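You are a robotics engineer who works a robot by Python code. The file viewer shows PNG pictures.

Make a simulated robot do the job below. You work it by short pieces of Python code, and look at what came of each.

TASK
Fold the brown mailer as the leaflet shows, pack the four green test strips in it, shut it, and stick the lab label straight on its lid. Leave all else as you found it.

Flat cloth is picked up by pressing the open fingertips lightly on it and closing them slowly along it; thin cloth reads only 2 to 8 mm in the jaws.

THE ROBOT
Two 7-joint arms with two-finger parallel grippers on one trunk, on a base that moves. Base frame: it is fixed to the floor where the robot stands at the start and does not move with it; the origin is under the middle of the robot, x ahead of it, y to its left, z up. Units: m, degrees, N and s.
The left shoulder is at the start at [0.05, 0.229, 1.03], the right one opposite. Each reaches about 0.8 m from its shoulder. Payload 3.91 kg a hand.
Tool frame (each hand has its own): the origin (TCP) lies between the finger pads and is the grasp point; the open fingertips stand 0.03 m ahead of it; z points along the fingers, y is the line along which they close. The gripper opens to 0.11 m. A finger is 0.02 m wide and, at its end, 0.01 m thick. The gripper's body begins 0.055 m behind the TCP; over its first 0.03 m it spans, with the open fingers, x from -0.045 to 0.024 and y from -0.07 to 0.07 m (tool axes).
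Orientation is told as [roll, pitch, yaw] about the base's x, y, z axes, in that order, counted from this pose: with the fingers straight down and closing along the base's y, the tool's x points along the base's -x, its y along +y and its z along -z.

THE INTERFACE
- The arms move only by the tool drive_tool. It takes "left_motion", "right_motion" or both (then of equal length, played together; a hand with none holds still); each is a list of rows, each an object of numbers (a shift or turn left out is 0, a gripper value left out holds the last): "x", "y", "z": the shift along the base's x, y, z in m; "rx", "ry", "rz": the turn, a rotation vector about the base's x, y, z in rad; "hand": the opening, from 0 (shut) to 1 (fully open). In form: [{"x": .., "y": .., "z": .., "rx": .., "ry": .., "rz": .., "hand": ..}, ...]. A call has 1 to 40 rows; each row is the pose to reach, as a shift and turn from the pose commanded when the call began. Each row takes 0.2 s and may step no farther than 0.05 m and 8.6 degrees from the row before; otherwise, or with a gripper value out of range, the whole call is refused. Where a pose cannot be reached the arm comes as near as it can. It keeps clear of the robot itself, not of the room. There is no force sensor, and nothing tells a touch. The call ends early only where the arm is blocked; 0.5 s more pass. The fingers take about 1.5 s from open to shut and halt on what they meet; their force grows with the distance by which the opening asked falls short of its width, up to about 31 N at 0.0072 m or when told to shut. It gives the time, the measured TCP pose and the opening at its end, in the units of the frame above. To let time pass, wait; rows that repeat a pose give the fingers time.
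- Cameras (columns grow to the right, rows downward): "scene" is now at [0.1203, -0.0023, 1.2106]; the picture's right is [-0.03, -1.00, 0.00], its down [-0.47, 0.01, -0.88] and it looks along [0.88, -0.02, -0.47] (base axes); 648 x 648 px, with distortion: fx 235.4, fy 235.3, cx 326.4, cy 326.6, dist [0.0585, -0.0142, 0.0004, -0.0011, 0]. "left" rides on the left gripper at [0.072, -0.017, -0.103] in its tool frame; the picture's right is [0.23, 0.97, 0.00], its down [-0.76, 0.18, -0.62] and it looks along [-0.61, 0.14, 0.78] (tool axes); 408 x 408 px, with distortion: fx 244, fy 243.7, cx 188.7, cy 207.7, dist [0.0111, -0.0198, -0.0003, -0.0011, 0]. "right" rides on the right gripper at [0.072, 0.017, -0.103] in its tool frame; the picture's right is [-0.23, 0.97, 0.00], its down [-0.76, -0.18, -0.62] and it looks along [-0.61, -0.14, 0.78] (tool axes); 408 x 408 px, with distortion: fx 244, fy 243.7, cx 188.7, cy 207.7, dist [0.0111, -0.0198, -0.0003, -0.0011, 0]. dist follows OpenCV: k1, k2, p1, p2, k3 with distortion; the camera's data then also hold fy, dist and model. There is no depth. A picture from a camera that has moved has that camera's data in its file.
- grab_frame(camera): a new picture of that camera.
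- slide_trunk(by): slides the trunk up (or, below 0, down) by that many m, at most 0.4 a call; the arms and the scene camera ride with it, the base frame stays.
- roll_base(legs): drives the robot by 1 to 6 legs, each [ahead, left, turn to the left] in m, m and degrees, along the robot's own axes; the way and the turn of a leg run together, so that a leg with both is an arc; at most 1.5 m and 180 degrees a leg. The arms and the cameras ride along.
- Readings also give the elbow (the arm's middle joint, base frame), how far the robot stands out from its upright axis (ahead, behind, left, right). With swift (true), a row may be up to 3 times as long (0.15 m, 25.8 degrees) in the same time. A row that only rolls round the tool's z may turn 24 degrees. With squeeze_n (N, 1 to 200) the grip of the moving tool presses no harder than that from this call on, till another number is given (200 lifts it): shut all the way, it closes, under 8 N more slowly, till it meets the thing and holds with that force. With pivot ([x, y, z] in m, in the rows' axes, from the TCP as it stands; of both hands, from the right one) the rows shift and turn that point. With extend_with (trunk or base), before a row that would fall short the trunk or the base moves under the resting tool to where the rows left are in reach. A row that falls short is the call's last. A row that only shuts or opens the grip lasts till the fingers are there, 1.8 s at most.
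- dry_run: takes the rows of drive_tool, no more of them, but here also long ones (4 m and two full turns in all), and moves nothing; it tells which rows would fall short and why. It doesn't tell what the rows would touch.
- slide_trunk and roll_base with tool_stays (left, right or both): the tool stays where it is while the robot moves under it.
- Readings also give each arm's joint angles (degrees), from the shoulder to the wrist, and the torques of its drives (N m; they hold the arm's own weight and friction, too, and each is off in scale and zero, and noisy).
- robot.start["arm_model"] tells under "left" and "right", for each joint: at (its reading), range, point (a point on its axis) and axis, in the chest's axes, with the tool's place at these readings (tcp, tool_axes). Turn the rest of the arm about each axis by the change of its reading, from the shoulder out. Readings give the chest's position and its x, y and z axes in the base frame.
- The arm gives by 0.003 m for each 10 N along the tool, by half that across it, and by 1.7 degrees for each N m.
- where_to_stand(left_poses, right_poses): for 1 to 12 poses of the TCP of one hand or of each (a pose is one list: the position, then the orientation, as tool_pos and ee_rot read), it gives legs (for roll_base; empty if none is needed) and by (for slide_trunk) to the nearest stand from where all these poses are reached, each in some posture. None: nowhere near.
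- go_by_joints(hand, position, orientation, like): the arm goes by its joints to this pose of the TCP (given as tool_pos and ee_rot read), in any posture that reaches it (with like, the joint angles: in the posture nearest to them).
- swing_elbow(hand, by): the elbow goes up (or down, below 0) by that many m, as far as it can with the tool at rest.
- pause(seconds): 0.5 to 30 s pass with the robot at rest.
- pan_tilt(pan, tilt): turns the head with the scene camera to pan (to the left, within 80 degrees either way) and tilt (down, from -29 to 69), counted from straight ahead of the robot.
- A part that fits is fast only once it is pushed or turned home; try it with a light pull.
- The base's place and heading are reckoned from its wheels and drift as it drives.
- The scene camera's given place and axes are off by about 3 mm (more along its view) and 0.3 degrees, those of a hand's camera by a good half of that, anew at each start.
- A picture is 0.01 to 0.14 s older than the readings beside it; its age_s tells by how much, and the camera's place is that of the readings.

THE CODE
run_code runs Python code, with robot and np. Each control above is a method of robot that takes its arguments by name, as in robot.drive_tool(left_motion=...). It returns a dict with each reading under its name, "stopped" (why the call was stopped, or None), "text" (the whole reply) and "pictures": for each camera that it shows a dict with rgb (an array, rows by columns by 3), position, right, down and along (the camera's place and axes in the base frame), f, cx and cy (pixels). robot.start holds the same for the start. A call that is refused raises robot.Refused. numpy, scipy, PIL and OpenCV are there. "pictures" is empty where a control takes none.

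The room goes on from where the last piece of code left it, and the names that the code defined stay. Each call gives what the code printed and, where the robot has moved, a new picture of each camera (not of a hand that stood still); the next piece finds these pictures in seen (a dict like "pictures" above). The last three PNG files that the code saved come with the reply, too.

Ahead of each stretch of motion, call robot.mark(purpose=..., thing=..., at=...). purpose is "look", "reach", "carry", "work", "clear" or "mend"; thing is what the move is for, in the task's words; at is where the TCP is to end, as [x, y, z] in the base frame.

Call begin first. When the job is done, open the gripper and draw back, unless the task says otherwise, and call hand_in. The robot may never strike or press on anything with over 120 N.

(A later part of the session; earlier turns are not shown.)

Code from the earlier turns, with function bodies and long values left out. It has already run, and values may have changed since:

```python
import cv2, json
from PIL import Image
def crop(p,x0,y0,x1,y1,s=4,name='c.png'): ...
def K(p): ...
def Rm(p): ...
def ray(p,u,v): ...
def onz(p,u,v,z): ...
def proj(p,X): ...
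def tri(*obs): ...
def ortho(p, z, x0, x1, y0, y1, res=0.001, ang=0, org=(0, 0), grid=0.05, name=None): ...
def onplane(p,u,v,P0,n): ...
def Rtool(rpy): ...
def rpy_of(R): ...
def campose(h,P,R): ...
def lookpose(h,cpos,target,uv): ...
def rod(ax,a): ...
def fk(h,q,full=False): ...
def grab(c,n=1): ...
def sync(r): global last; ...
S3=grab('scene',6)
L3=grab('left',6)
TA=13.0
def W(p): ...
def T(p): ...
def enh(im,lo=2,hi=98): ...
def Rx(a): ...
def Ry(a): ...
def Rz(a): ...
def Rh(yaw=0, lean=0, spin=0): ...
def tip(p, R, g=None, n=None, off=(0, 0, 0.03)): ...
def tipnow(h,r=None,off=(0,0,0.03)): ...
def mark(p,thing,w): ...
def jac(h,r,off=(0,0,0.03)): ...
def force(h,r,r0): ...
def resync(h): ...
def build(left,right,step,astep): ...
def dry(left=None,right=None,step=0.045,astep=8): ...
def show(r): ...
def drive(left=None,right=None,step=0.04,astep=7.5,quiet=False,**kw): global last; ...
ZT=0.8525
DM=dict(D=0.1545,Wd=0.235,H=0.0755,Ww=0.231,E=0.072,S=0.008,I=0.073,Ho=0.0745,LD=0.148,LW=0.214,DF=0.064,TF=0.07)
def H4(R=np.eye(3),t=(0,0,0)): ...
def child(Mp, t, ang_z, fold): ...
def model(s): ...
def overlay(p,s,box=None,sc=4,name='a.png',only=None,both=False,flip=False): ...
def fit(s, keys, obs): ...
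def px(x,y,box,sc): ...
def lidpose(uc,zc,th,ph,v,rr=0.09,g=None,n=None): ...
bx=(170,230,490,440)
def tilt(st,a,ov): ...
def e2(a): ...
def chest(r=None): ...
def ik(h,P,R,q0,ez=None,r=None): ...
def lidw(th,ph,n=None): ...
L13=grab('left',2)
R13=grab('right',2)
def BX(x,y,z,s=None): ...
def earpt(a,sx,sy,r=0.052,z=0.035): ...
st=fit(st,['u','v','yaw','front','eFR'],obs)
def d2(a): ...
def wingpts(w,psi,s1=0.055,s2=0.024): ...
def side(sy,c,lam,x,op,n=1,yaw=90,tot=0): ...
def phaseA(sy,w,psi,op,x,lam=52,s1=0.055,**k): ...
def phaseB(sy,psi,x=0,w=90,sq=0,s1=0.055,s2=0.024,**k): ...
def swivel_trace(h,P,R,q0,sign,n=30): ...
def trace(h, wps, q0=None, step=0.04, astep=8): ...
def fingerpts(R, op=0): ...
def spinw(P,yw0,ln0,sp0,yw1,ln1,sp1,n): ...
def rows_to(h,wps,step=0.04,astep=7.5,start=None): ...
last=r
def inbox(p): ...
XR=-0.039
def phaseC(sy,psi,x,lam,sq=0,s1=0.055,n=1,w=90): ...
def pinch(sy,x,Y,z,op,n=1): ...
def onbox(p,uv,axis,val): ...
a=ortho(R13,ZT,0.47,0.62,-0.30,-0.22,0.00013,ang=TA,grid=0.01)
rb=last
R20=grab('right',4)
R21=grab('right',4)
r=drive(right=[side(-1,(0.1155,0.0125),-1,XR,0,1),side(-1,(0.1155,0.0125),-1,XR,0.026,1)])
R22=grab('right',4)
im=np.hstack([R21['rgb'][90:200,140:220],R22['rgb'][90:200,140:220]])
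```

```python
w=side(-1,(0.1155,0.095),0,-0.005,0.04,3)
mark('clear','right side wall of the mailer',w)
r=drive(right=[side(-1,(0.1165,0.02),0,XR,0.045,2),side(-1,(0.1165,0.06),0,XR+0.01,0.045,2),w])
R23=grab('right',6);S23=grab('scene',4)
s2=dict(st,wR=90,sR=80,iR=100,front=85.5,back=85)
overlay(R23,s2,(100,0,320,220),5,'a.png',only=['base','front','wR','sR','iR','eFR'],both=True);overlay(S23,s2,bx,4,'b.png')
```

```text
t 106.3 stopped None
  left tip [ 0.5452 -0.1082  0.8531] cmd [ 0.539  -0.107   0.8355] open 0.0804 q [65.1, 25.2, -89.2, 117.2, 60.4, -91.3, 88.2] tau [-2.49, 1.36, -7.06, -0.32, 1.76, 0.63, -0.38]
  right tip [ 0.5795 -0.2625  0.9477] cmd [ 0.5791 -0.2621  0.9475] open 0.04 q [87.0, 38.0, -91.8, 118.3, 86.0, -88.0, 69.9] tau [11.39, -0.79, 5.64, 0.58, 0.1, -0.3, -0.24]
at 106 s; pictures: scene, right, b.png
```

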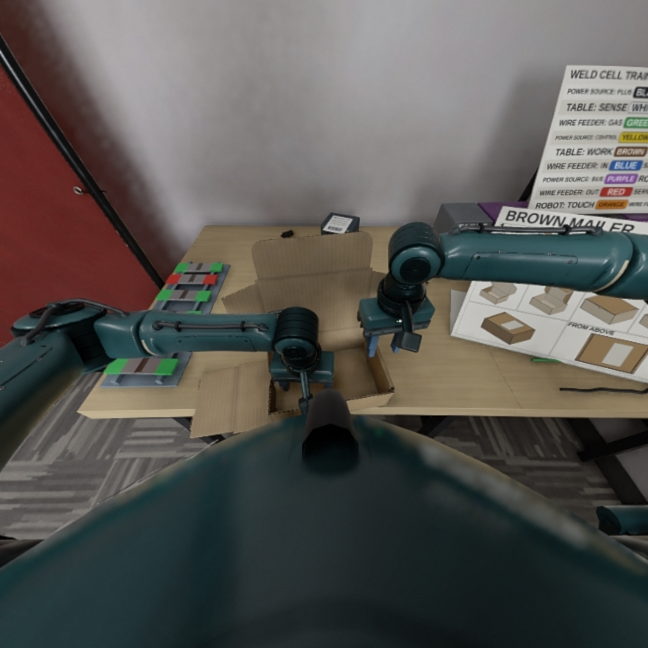

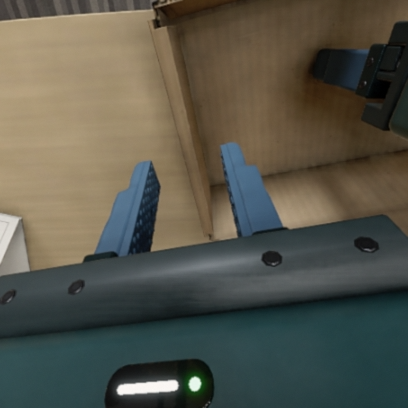

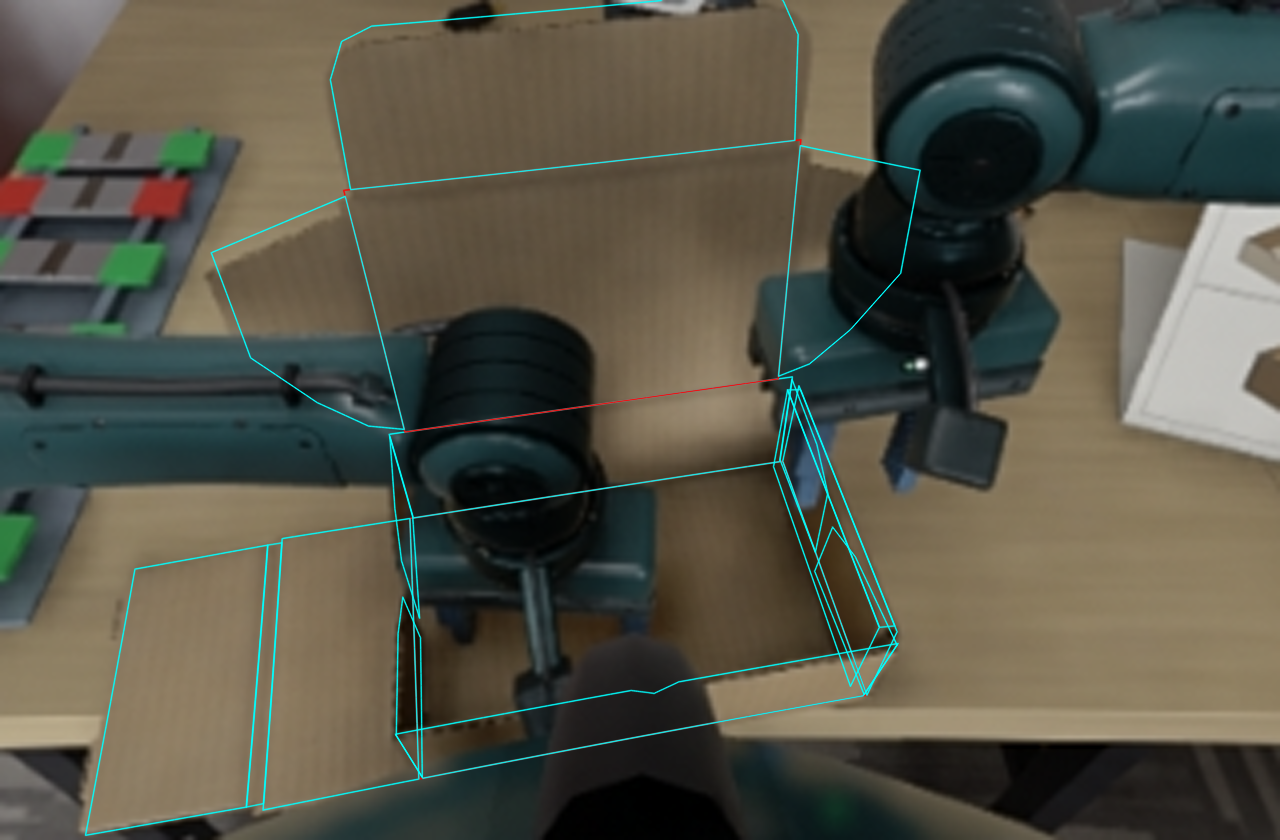

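```python
DM.update(Ho=0.0757,S=0.0069,I=0.0734)
st.update(wR=90,sR=80,iR=100,front=85.5,back=85,lid=-4)
XL=-0.045
wl=[tip((0.544,-0.108,0.875),Rh(-3,4),0.73,2),tip((0.544,-0.106,0.955),Rh(0,4),0.6,2),side(1,(0.17,0.12),22,-0.025,0,4),side(1,(0.285,0.06),45,XL,0,4),side(1,(0.305,0.0),50,XL,0,2)]
wr=[side(-1,(0.1135,0.092),0,-0.005,0.0,4),side(-1,(0.1135,0.079),0,-0.005,0,1),side(-1,(0.1135,0.062),0,-0.005,0,4)]
mark('work','right side wall of the mailer',wr[-1])
rb=last
r=drive(left=wl,right=wr,astep=8)
print(force('right',r,rb),inbox(tipnow('right')))
R24=grab('right',6);S24=grab('scene',4);L24=grab('left',3)
overlay(S24,st,bx,4,'b.png');overlay(L24,st,None,2,'a.png')
```

```text
t 109.8 stopped None
  left tip [0.4654 0.1444 0.8521] cmd [0.466  0.1448 0.8525] open 0.0 q [48.8, 97.8, -95.9, 116.9, 146.7, -38.7, -23.2] tau [2.93, 7.8, 3.95, 1.65, 0.31, -0.15, 0.07]
  right tip [ 0.58   -0.2595  0.9285] cmd [ 0.5788 -0.2602  0.9145] open 0.0 q [85.5, 37.4, -93.7, 117.5, 83.6, -85.9, 69.9] tau [2.32, -0.64, -1.73, -1.73, -0.93, 0.46, -0.23]
[  5.5   2.7 -31.1] [-0.0037 -0.113   0.076 ]
at 110 s; pictures: scene, right, left, b.png, a.png
```

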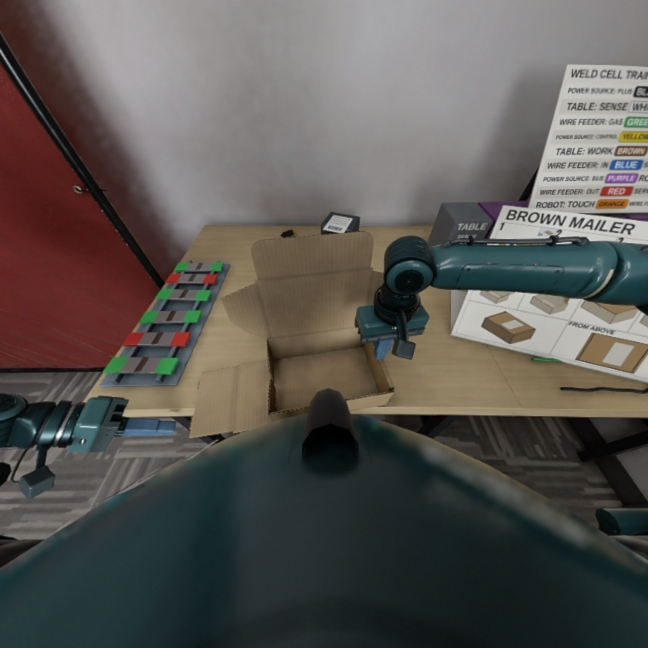

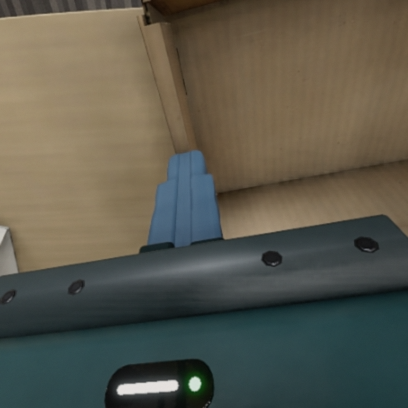

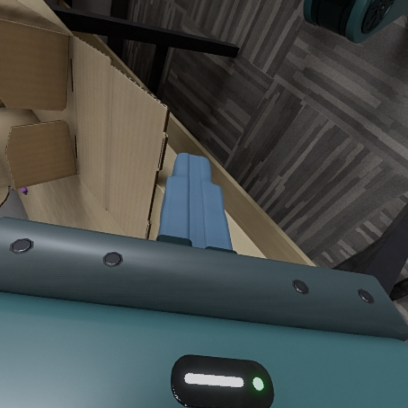

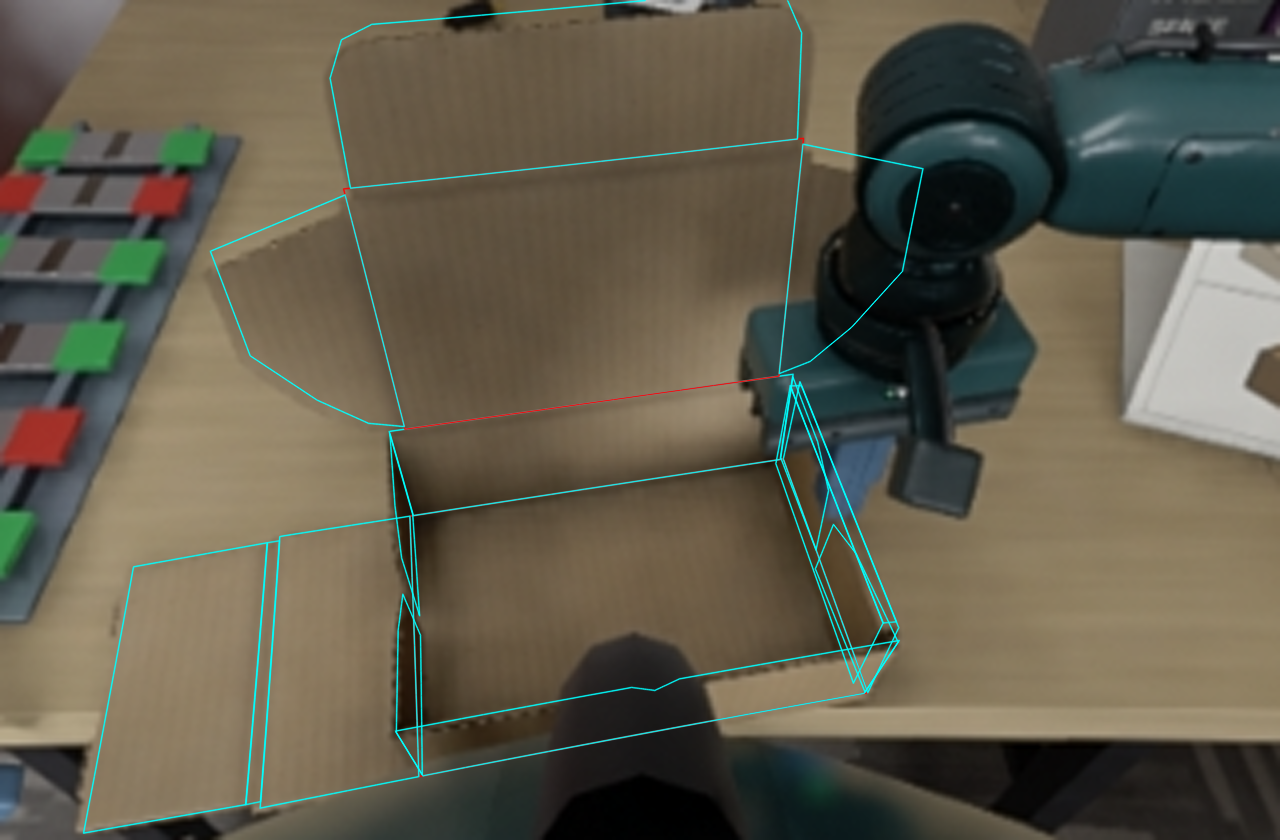

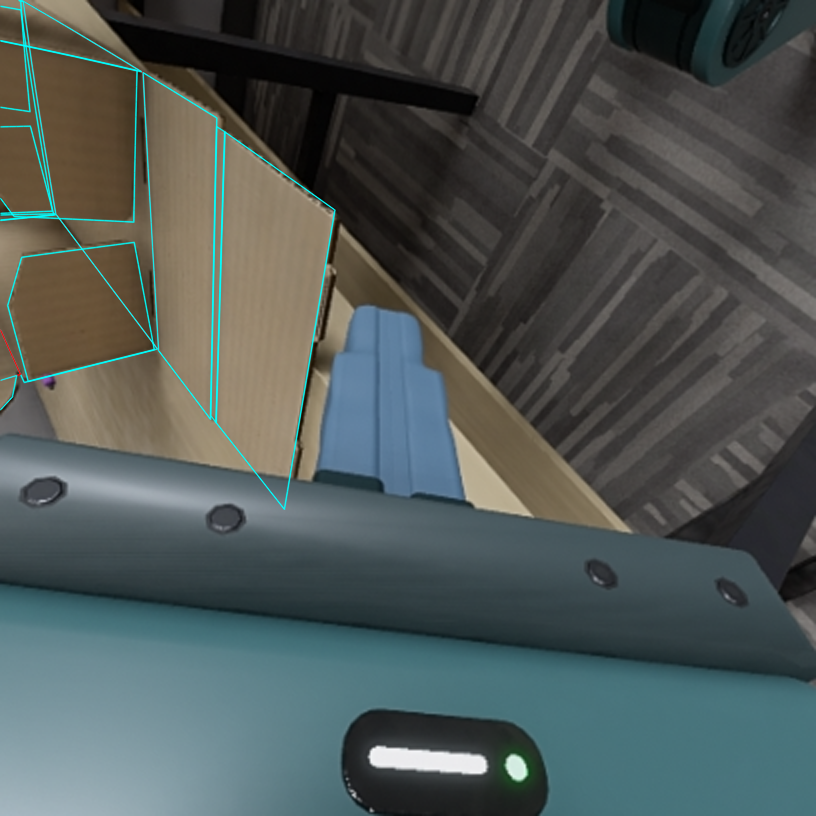

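```python
def wingpts(w,psi,s1=0.055,s2=0.024):
    P0=np.array([0.1175,-0.0013]);P2=P0+0.0757*d2(w)+0.0069*d2(w+psi*0.43)
    return P2+s1*d2(w+psi)+0.0015*d2(w+psi-90),P0+s2*d2(w)+0.0015*d2(w-90)
RHR=Rz(st['yaw'])@Rh(0,3)
wr=[side(-1,(0.1135,0.09),0,-0.005,0.0,2),tip(BX(-0.008,-0.05,0.088),RHR,0.6,2),tip(BX(-0.008,-0.038,0.04),RHR,0.73,2),tip(BX(-0.008,-0.038,0.008),RHR,0.73,1),tip(BX(-0.008,-0.038,-0.015),RHR,0.73,2)]
wl=[side(1,(0.295,-0.05),50,XL,0,3),side(1,(0.248,-0.055),50,XL,0,2)]
LA=[side(1,(0.246,-0.01),50,XL,0,2),side(1,(0.24,0.035),50,XL,0,2),phaseA(1,32,8,0,XL,50,n=2),phaseA(1,47,11,0.008,XL,50,n=2),phaseA(1,62,13,0.028,XL,50,n=2),phaseA(1,77,17,0.05,XL,50,n=2),phaseA(1,88,22,0.075,XL,51,n=2),phaseA(1,90,40,0.095,XL,53,n=2),phaseA(1,90,58,0.1,XL,53),phaseB(1,72,XL),phaseB(1,84,XL)]
LB=[phaseB(1,p,XL) for p in(95,106,117,128,139,149)]
dry(left=wl+LA+LB,right=wr)
for q,e,el in trace('left',wl+LA+LB)[::3]:print(q,e,el)
```

```text
30 every row is in reach
[ 48.  95. -97. 115. 147. -37. -25.] 0.0 [0.25 0.39 1.19]
[  46.   88. -100.  113.  148.  -30.  -26.] 0.0 [0.28 0.39 1.17]
[ 50.  91. -97. 122. 136. -30. -10.] 0.0 [0.26 0.39 1.18]
[ 54.  98. -91. 130. 130. -35.   4.] 0.0 [0.24 0.39 1.2 ]
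[ 57.  98. -84. 137. 124. -37.  18.] 0.0 [0.23 0.39 1.21]
[ 58.  92. -81. 140. 112. -35.  37.] 0.0 [0.27 0.39 1.19]
[ 57.  83. -82. 140.  98. -32.  51.] 0.0 [0.31 0.38 1.16]
[ 54.  75. -85. 137.  86. -27.  59.] 0.0 [0.34 0.37 1.13]
[ 56.  66. -84. 138.  68. -42.  80.] 0.0 [0.38 0.35 1.11]
[ 63.  54. -86. 137.  65. -65.  93.] 0.0 [0.43 0.32 1.1 ]
at 110 s; pictures: scene
```

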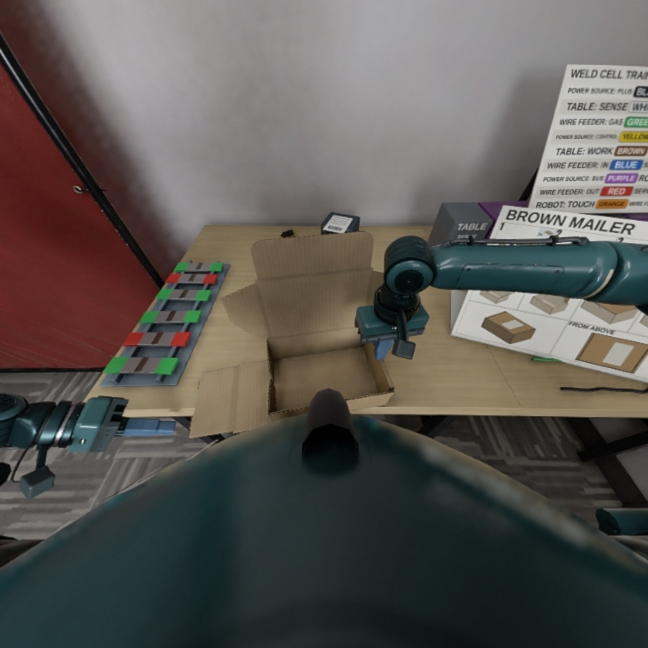

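```python
XL=-0.049
wl=[side(1,(0.298,-0.038),50,XL,0,3),side(1,(0.298,-0.038),50,XL,0,3),side(1,(0.252,-0.038),50,XL,0,3)]
wl=[side(1,(0.30,-0.02),50,XL,0,4),side(1,(0.29,-0.038),50,XL,0,3),side(1,(0.252,-0.038),50,XL,0,2)]
LA=[side(1,(0.249,-0.005),50,XL,0,2),side(1,(0.241,0.035),50,XL,0,2),phaseA(1,34,8,0,XL,50,n=2),phaseA(1,48,11,0.008,XL,50,n=2),phaseA(1,62,13,0.028,XL,50,n=2),phaseA(1,77,17,0.05,XL,50,n=2),phaseA(1,88,22,0.075,XL,51,n=2),phaseA(1,90,40,0.095,XL,53,n=2),phaseA(1,90,58,0.1,XL,53),phaseB(1,72,XL),phaseB(1,84,XL)]
mark('reach','left side wall of the mailer',wl[-1])
r=drive(left=wl,right=wr)
mark('work','left side wall of the mailer',LA[-1])
r=drive(left=LA)
S25=grab('scene',3);L25=grab('left',2)
s2=dict(st,wL=90,sL=38,iL=46)
overlay(S25,s2,bx,4);overlay(L25,s2,None,2,'c.png')
```

```text
t 112.5 stopped None
  left tip [0.4713 0.0916 0.8151] cmd [0.4714 0.092  0.8145] open 0.0 q [46.2, 87.9, -98.2, 117.6, 142.0, -27.2, -19.1] tau [4.3, 7.36, 3.49, 2.36, 0.33, -0.28, 0.01]
  right tip [ 0.562  -0.1872  0.8529] cmd [ 0.5626 -0.1863  0.8375] open 0.0798 q [78.0, 23.2, -100.6, 112.0, 70.8, -79.7, 81.1] tau [1.77, -0.52, -2.84, -1.67, -0.43, 0.73, -0.3]
t 116.7 stopped None
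  left tip [ 0.4987 -0.0687  0.9088] cmd [ 0.5    -0.0686  0.9075] open 0.0886 q [54.2, 69.1, -85.3, 138.2, 70.7, -34.6, 74.9] tau [6.47, 2.57, 3.83, 2.17, -0.21, 0.9, 0.08]
  right tip [ 0.562  -0.1871  0.8529] cmd [ 0.5626 -0.1863  0.8375] open 0.0799 q [78.1, 23.3, -100.5, 112.1, 71.0, -79.8, 81.1] tau [1.92, -0.67, -2.7, -1.28, -0.31, 0.75, -0.29]
at 117 s; pictures: scene, right, left, a.png, c.png
```

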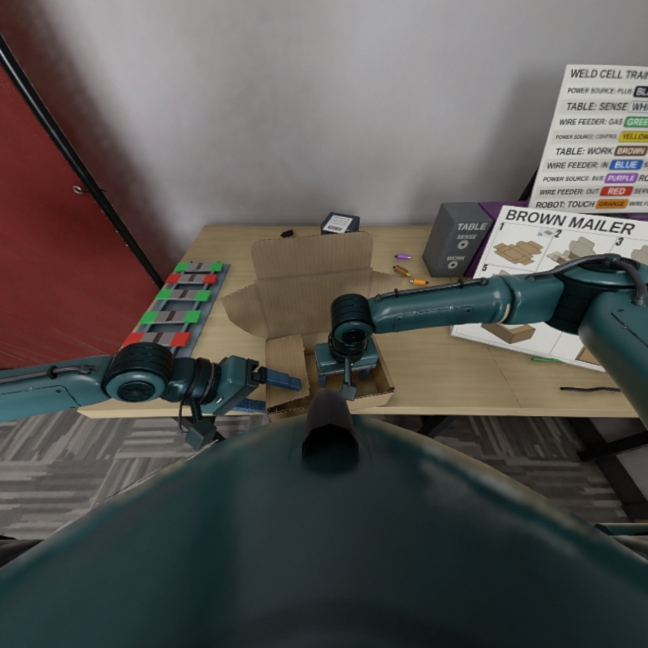

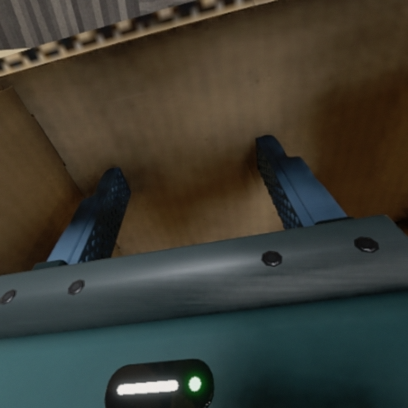

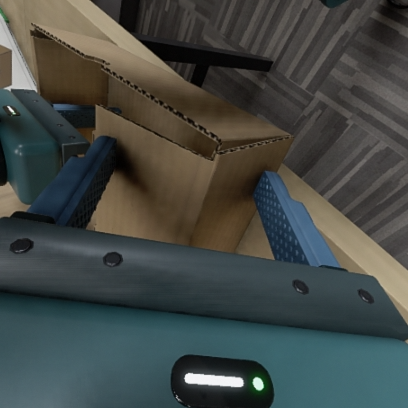

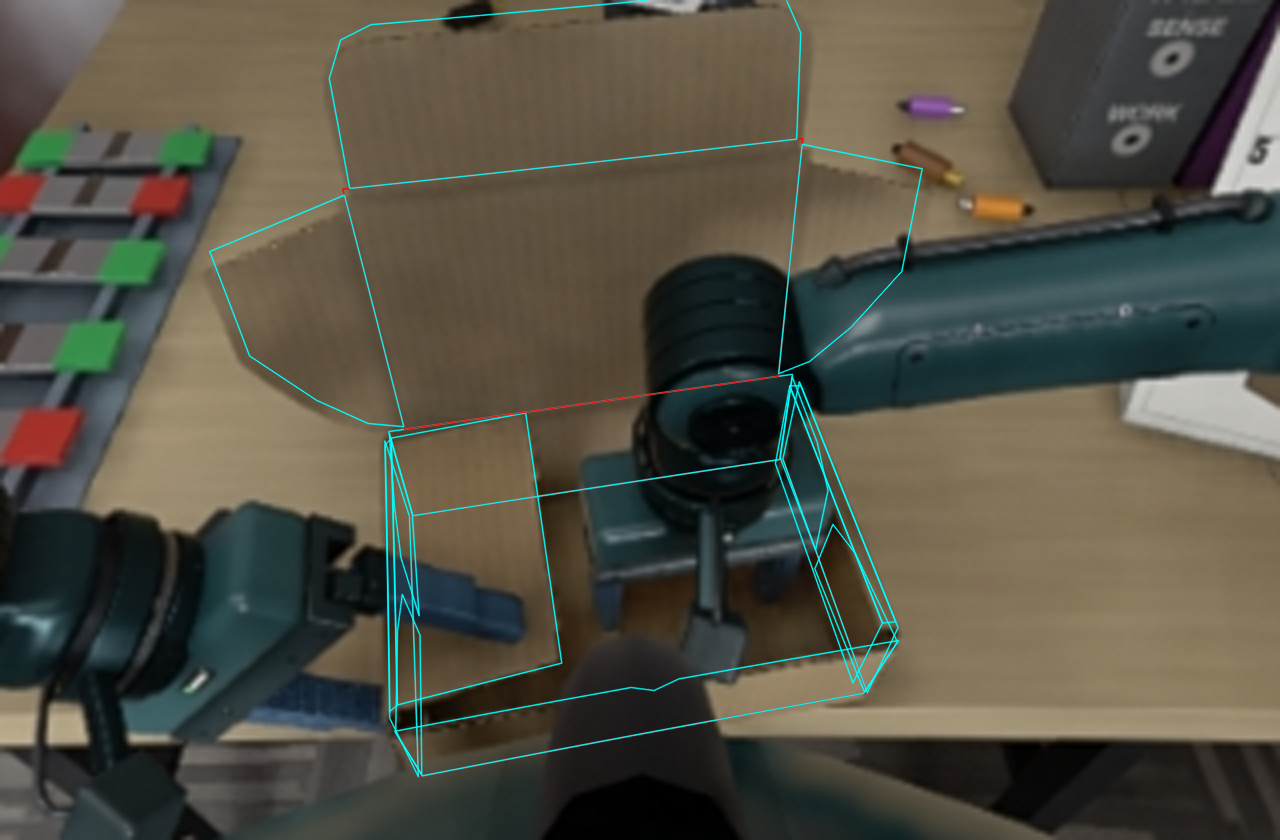

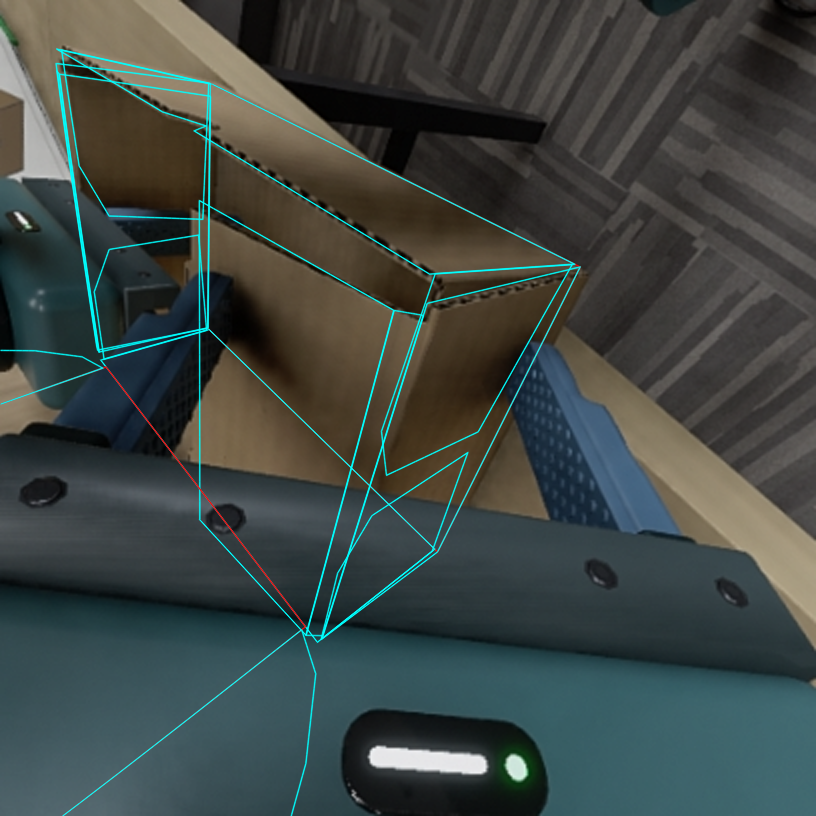

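```python
LB=[phaseB(1,p,XL) for p in(95,106,117,128,139,149)]+[phaseC(1,158,XL,6),phaseC(1,167,XL,3),phaseC(1,174,XL,1,0.002),side(1,(0.114,0.021),-0.5,XL,0.004,1),side(1,(0.114,0.021),-0.5,XL,0,1)]
mark('work','left side wall of the mailer',LB[-1])
r=drive(left=LB);rb=last;L26=grab('left',4);print(inbox(tipnow('left')))
r=drive(left=[side(1,(0.1145,-0.002),-1,XL,0,4)]);print(force('left',r,rb),inbox(tipnow('left')))
L27=grab('left',4)
im=np.hstack([L26['rgb'][90:210,160:250],L27['rgb'][90:210,160:250]]);Image.fromarray(cv2.resize(enh(im,1,99),None,fx=8,fy=8,interpolation=cv2.INTER_CUBIC)).save('a.png')
```

```text
t 119.2 stopped None
  left tip [ 0.4971 -0.0469  0.8791] cmd [ 0.4956 -0.0439  0.8735] open 0.0185 q [68.0, 38.7, -89.3, 131.7, 67.7, -90.6, 102.8] tau [6.52, 3.78, 0.49, 0.3, 0.23, -1.46, -0.02]
  right tip [ 0.562  -0.1872  0.8529] cmd [ 0.5626 -0.1863  0.8375] open 0.0799 q [78.1, 23.2, -100.6, 112.0, 70.9, -79.8, 81.2] tau [1.75, -0.19, -2.84, -1.26, -0.24, 0.51, -0.24]
[-0.0481  0.1108  0.0266]
t 120.7 stopped None
  left tip [ 0.4955 -0.0419  0.8582] cmd [ 0.4955 -0.0434  0.8505] open 0.0092 q [67.2, 38.2, -92.4, 129.7, 65.5, -89.5, 102.3] tau [6.86, -0.02, 0.96, 0.43, -0.11, 0.27, -0.11]
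  right tip [ 0.562  -0.1872  0.8529] cmd [ 0.5626 -0.1863  0.8375] open 0.0799 q [78.2, 23.3, -100.5, 112.1, 70.9, -79.8, 81.1] tau [1.36, -0.41, -2.6, -1.12, -0.25, 0.73, -0.26]
[ 1.3 -9.8 -3.1] [-0.0487  0.116   0.0057]
at 121 s; pictures: scene, left, a.png
```

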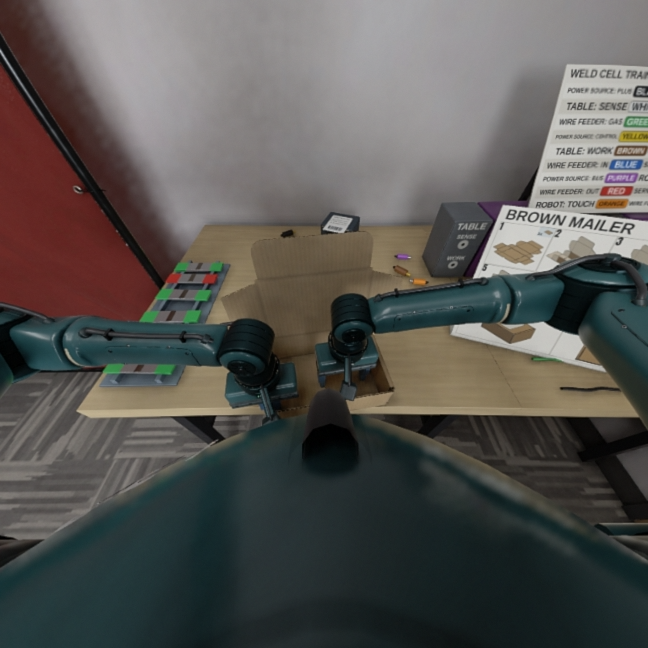

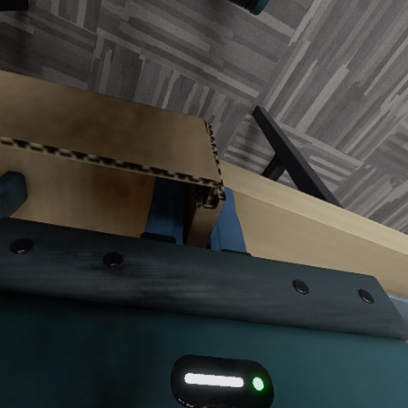

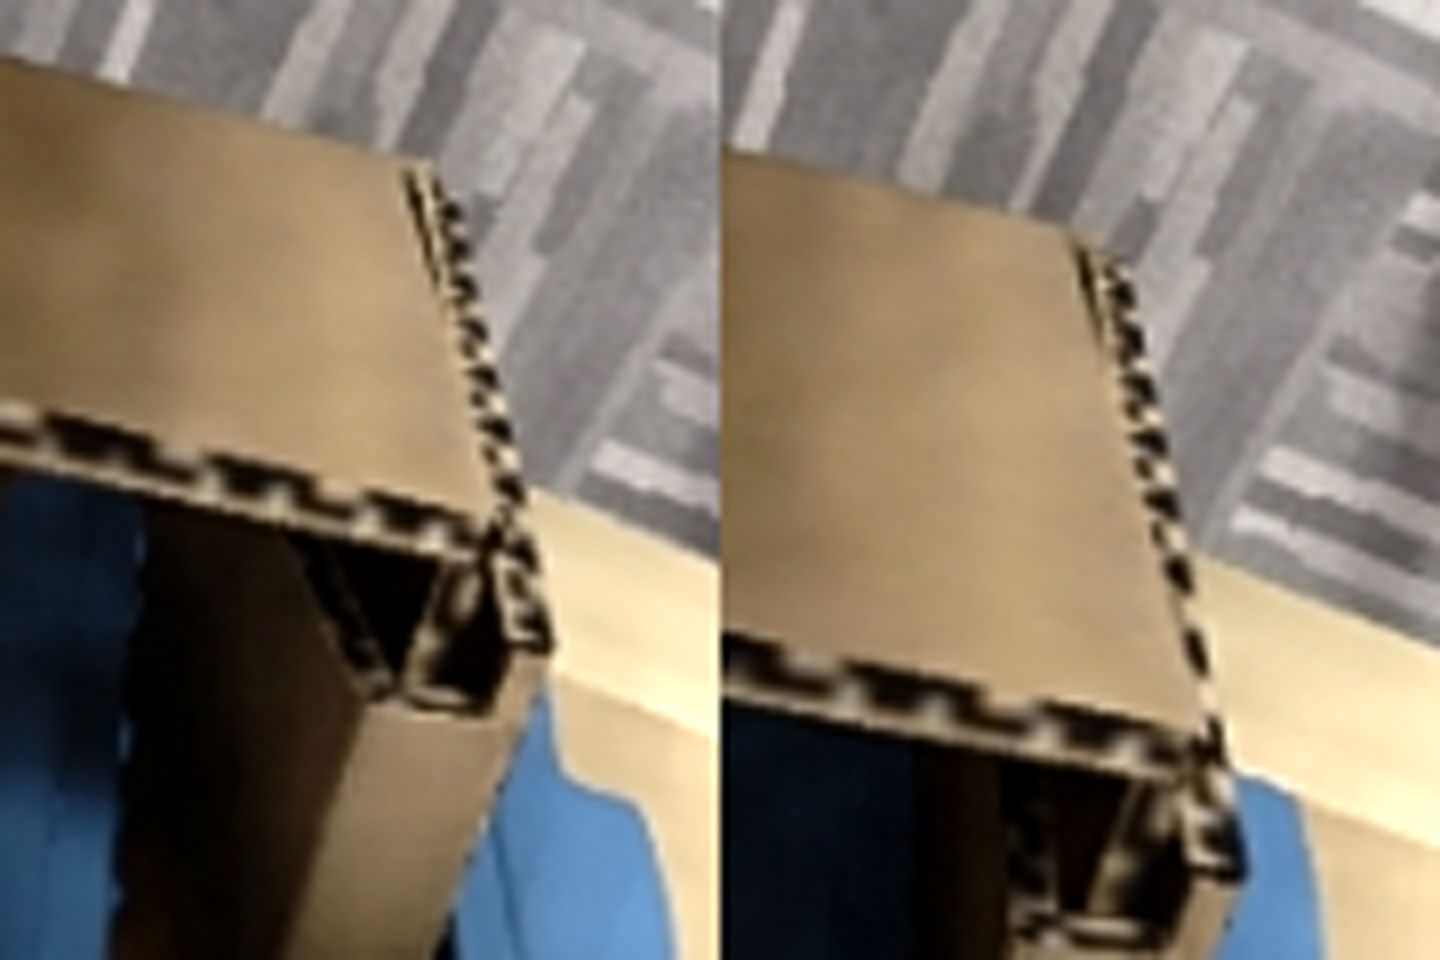

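```python
r=drive(left=[side(1,(0.1155,0.006),-0.5,XL,0,1),side(1,(0.1155,0.012),0,XL,0.028,2)])
L28=grab('left',4);R28=grab('right',3)
im=np.hstack([L27['rgb'][130:250,150:250],L28['rgb'][130:250,150:250]]);Image.fromarray(cv2.resize(enh(im,1,99),None,fx=7,fy=7,interpolation=cv2.INTER_CUBIC)).save('a.png')
```

```text
t 122.0 stopped None
  left tip [ 0.4945 -0.0421  0.8639] cmd [ 0.4953 -0.0424  0.8645] open 0.0279 q [67.6, 38.8, -91.7, 130.7, 66.4, -89.8, 102.5] tau [9.73, 0.62, 4.33, 1.92, -0.1, 0.09, 0.03]
  right tip [ 0.5621 -0.1872  0.8529] cmd [ 0.5626 -0.1863  0.8375] open 0.0799 q [78.2, 23.3, -100.5, 112.1, 71.0, -79.9, 81.2] tau [1.92, -0.54, -2.59, -1.37, -0.32, 0.6, -0.25]
at 122 s; pictures: scene, left, a.png
```

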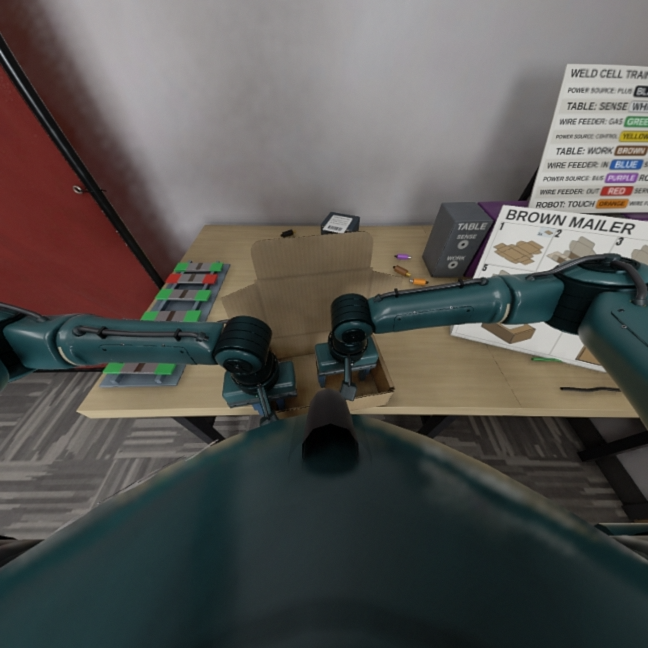

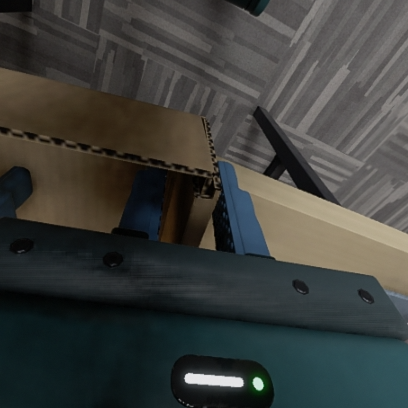

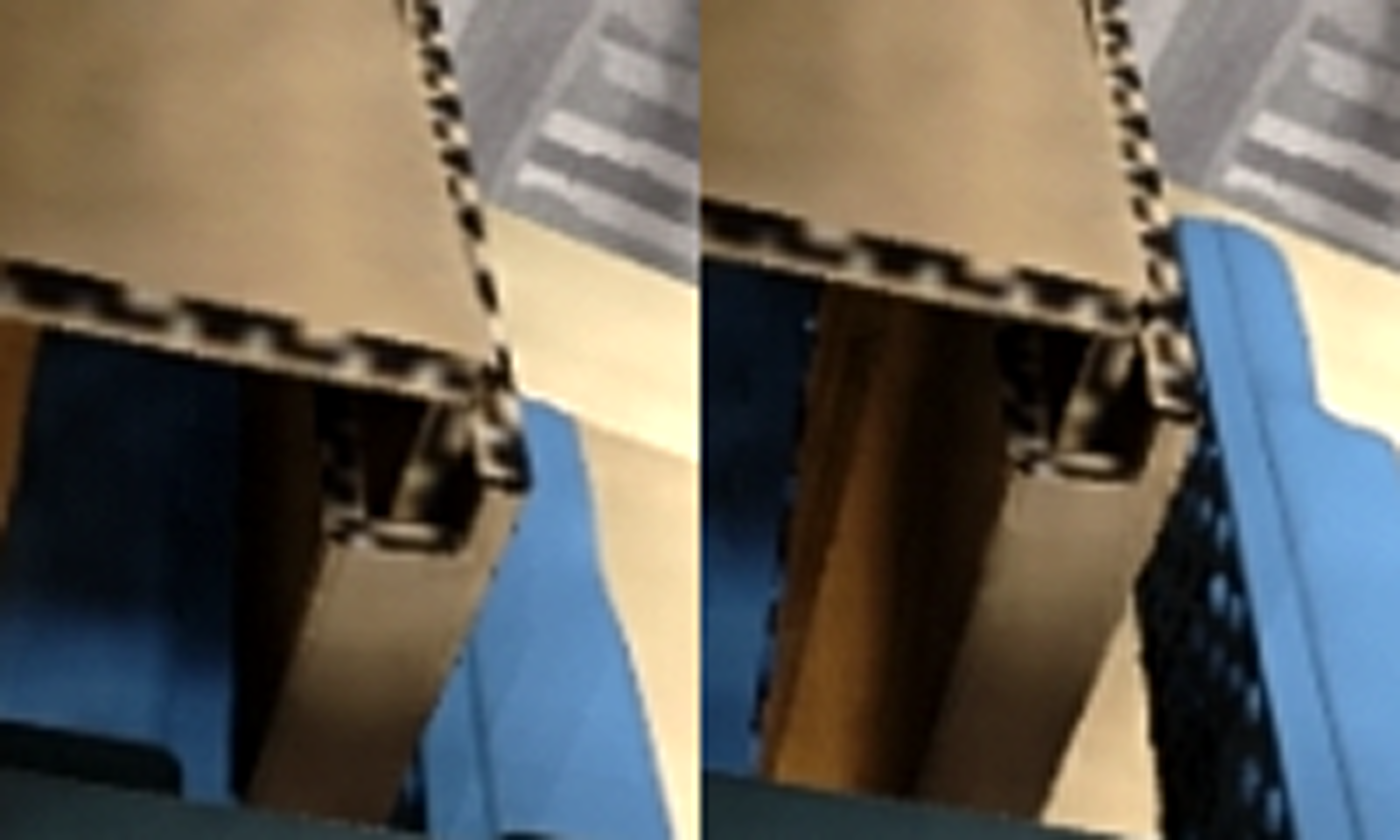

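```python
wr=[tip(BX(-0.008,-0.038,0.03),RHR,0.73,2),tip(BX(-0.015,-0.05,0.11),RHR,0.4,2),tip((0.53,-0.37,1.03),Rh(0,8),0.2,5)]
wl=[side(1,(0.1155,0.03),0,XL+0.015,0.028,2),side(1,(0.1155,0.03),0,XL+0.015,0.028,2),side(1,(0.1155,0.03),0,XL+0.015,0,5)]
mark('reach','brown mailer',wl[-1])
r=drive(left=wl,right=wr)
grip=inbox(tipnow('left'));print(grip)
s_new=dict(st,u=0.625,v=-0.168,yaw=0)
w=tip(BX(grip[0],grip[1],grip[2]+0.008,s_new),Rh(0,0),0,5)
robot.mark(purpose='carry',thing='brown mailer',at=[float(x) for x in w[0]+W((0.096,0.068,-0.008))])
r=drive(left=[side(1,(0.1155,0.038),0,XL+0.015,0,1),w])
r=robot.roll_base(legs=[[0.096,0.068,0]]);sync(r);show(r);print(r['text'][-420:])
S29=grab('scene',3)
```

```text
t 124.5 stopped None
  left tip [ 0.5113 -0.0403  0.884 ] cmd [ 0.5101 -0.0398  0.8825] open 0.0088 q [68.8, 39.2, -89.4, 129.0, 69.0, -90.4, 99.9] tau [9.96, 1.05, 3.8, 1.47, -0.18, -0.19, -0.02]
  right tip [ 0.5316 -0.3685  1.0304] cmd [ 0.53 -0.37  1.03] open 0.0221 q [94.0, 65.3, -82.4, 138.6, 91.9, -93.5, 73.0] tau [7.55, -0.98, 4.49, -0.8, -0.08, -0.3, -0.2]
[-0.0328  0.1148  0.0315]
t 126.2 stopped None
  left tip [ 0.5935 -0.0529  0.8892] cmd [ 0.5922 -0.0532  0.892 ] open 0.0088 q [72.2, 34.2, -86.8, 112.4, 73.6, -89.1, 78.1] tau [12.05, 0.78, 5.65, 1.6, -0.12, 0.15, 0.09]
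  right tip [ 0.5318 -0.3682  1.0305] cmd [ 0.53 -0.37  1.03] open 0.0221 q [94.0, 65.1, -82.4, 138.5, 91.9, -93.6, 73.1] tau [7.81, -0.49, 4.77, -0.56, 0.01, -0.23, -0.23]
t 127.7 stopped None
  left tip [0.6912 0.0148 0.89  ] cmd [0.6912 0.0148 0.89  ] open 0.0088 q [72.3, 34.0, -86.8, 112.2, 73.7, -89.3, 78.1] tau [12.59, 0.95, 5.92, 1.36, -0.02, 0.22, 0.0]
  right tip [ 0.6311 -0.3024  1.0307] cmd [ 0.6311 -0.3024  1.0307] open 0.0221 q [94.0, 65.1, -82.5, 138.5, 91.9, -93.6, 73.1] tau [7.9, -0.61, 4.73, -0.48, -0.01, -0.24, -0.25]
5, 91.9, -93.6, 73.1]
right_joint torques: [7.9, -0.61, 4.73, -0.48, -0.01, -0.24, -0.25]
right_elbow: [0.6162, -0.4568, 1.2117]
trunk travel left (down, up): [-0.42, 0.083]
robot x, y, heading: [0.3141, -0.0122, 12.3]
stands out: [0.433, 0.295, 0.444, 0.56]
chest position: [0.3128, -0.0098, 1.1998]
chest axes: [[0.9754, 0.2207, -0.0004], [-0.2207, 0.9754, -0.0003], [0.0003, 0.0004, 1.0]]
head pan, tilt: [-0.1, 50.0]
at 128 s; pictures: scene, right, left
```

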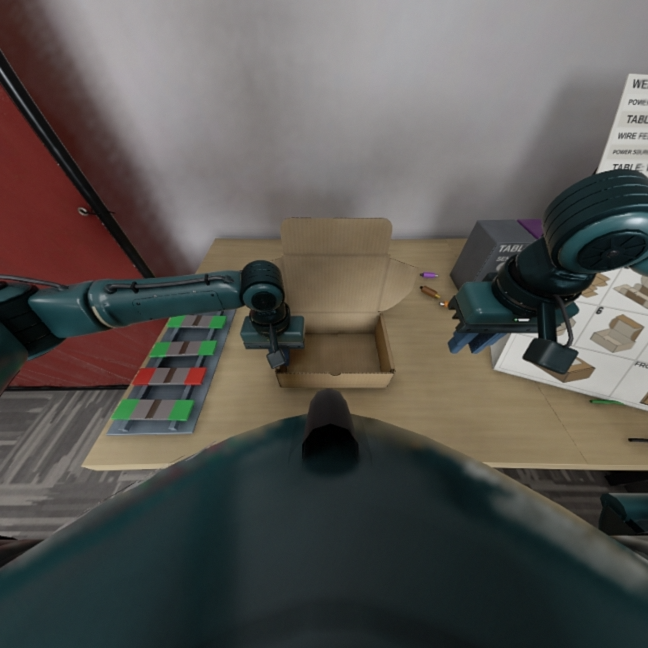

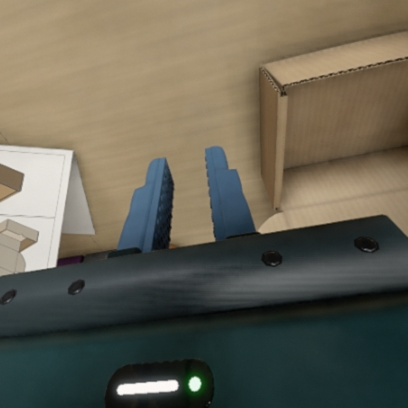

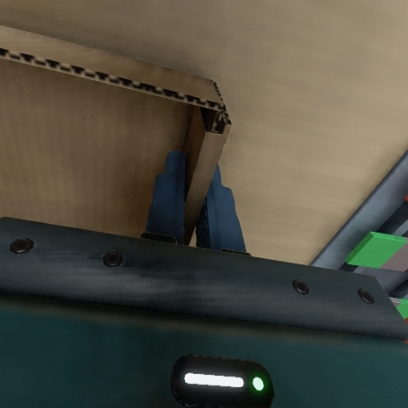

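```python
def greens(p,minA=30):
    h=cv2.cvtColor(p['rgb'],cv2.COLOR_RGB2HSV);m=((h[...,0]>45)&(h[...,0]<80)&(h[...,1]>110)&(h[...,2]>70)).astype('u1')
    n,l,s,c=cv2.connectedComponentsWithStats(m);return [(c[i],s[i,4]) for i in range(1,n) if s[i,4]>minA]
gl=greens(L3,200);gs=greens(S3,25);print(gl);print(gs)
for a,_ in gl:
    best=min((tri((L3,*a),(S3,*b)) for b,_ in gs),key=lambda t:t[1][0]+abs(t[0][2]-0.875)*0.2);print(T(best[0]),best[1])
S29=grab('scene',5)
ortho(S29,0.874,0.5,1.05,0.1,0.42,0.0005,ang=TA,name='a.png',grid=0.02)
ortho(L3,0.874,0.5,1.05,0.1,0.42,0.0005,ang=TA,name='b.png',grid=0.02)
print(T(onz(S29,88,464,0.85)),T(onz(S29,560,464,0.85)))
```

```text
[(array([275.8558,  91.7461]), np.int32(638)), (array([338.5882, 111.3878]), np.int32(459)), (array([239.2642, 175.7301]), np.int32(352)), (array([225.0191, 209.2595]), np.int32(262))]
[(array([191.127, 255.   ]), np.int32(63)), (array([223.8507, 255.0448]), np.int32(67)), (array([176.4255, 278.4149]), np.int32(94)), (array([212.5856, 279.5405]), np.int32(111)), (array([204.1022, 297.8029]), np.int32(137)), (array([163.8947, 298.9825]), np.int32(114)), (array([137.2515, 338.3313]), np.int32(163)), (array([183.1065, 339.4491]), np.int32(216))]
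[0.5893 0.2055 0.8716] [0.001, 0.001]
[0.5929 0.3146 0.8723] [0.0016, 0.0016]
[0.7374 0.2019 0.8746] [0.0007, 0.0007]
[0.8172 0.2007 0.8772] [0.001, 0.001]
[0.508 0.344 0.85 ] [ 0.5024 -0.5024  0.85  ]
at 128 s; pictures: a.png, b.png
```

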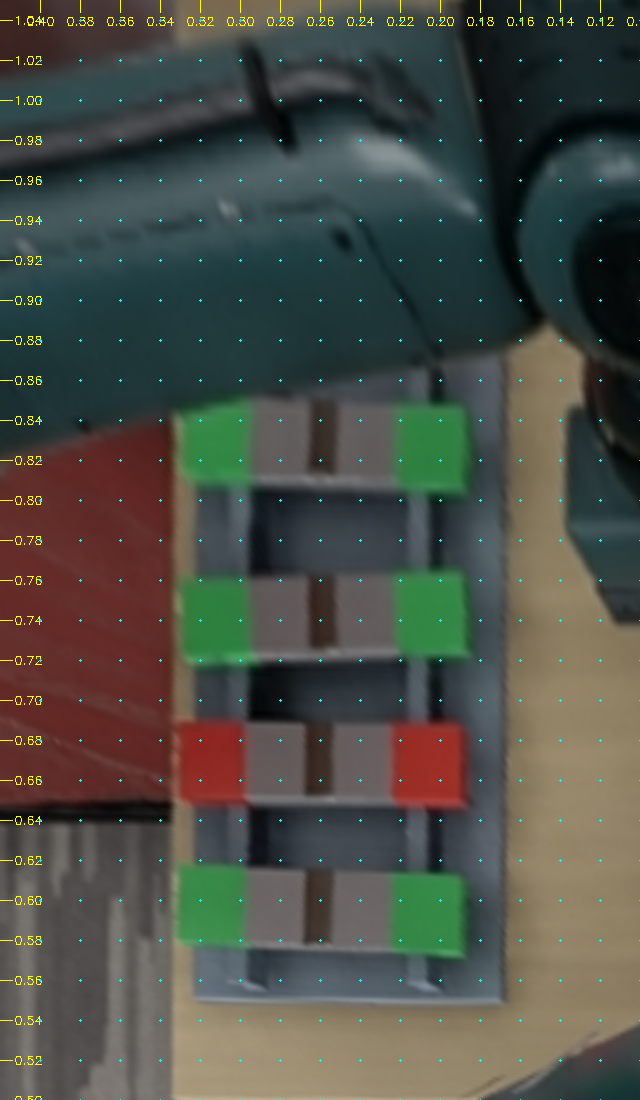

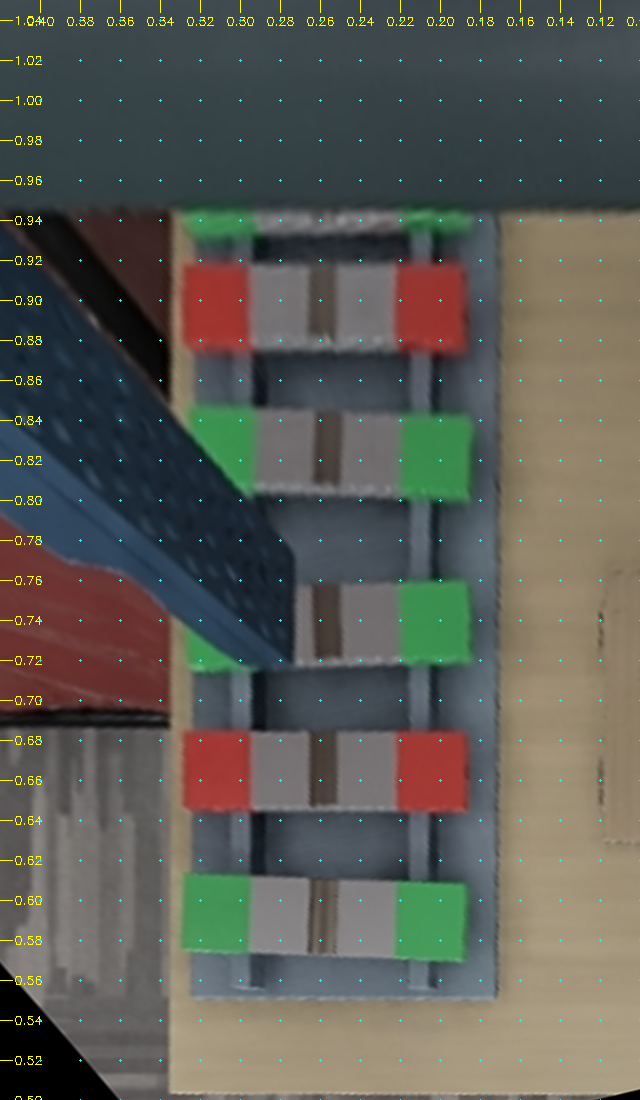

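```python
import inspect
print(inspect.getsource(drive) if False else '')
ps=robot.grab_frame(camera='scene'); 
for k in ['scene','left','right']:
    p=robot.grab_frame(camera=k)['pictures'][k]
    globals()['P_'+k]=p
from PIL import Image
Image.fromarray(P_scene['rgb']).resize((1296,1296),Image.LANCZOS).save('s.png')
Image.fromarray(P_left['rgb']).resize((816,816),Image.LANCZOS).save('l.png')
Image.fromarray(P_right['rgb']).resize((816,816),Image.LANCZOS).save('r.png')
print(st)
print(tipnow('left'),tipnow('right'))
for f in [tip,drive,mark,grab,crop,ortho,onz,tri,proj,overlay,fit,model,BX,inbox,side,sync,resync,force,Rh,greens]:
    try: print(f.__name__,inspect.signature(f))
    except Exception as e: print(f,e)
```

```text
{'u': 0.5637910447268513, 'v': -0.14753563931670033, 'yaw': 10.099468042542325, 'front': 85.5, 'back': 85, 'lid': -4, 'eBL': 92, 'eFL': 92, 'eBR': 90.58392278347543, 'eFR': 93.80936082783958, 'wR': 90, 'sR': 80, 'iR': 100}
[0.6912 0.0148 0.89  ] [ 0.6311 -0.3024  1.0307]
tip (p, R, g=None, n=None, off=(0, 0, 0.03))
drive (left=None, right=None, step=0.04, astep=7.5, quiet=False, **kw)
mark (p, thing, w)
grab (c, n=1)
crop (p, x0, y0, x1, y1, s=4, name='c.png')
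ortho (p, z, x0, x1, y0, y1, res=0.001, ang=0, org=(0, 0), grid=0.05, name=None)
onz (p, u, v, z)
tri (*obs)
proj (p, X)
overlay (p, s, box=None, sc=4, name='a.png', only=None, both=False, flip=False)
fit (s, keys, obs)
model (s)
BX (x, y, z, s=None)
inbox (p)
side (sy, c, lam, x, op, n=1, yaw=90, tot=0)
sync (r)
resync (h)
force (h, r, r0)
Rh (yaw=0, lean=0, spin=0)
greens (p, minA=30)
at 128 s; pictures: s.png, l.png, r.png
```

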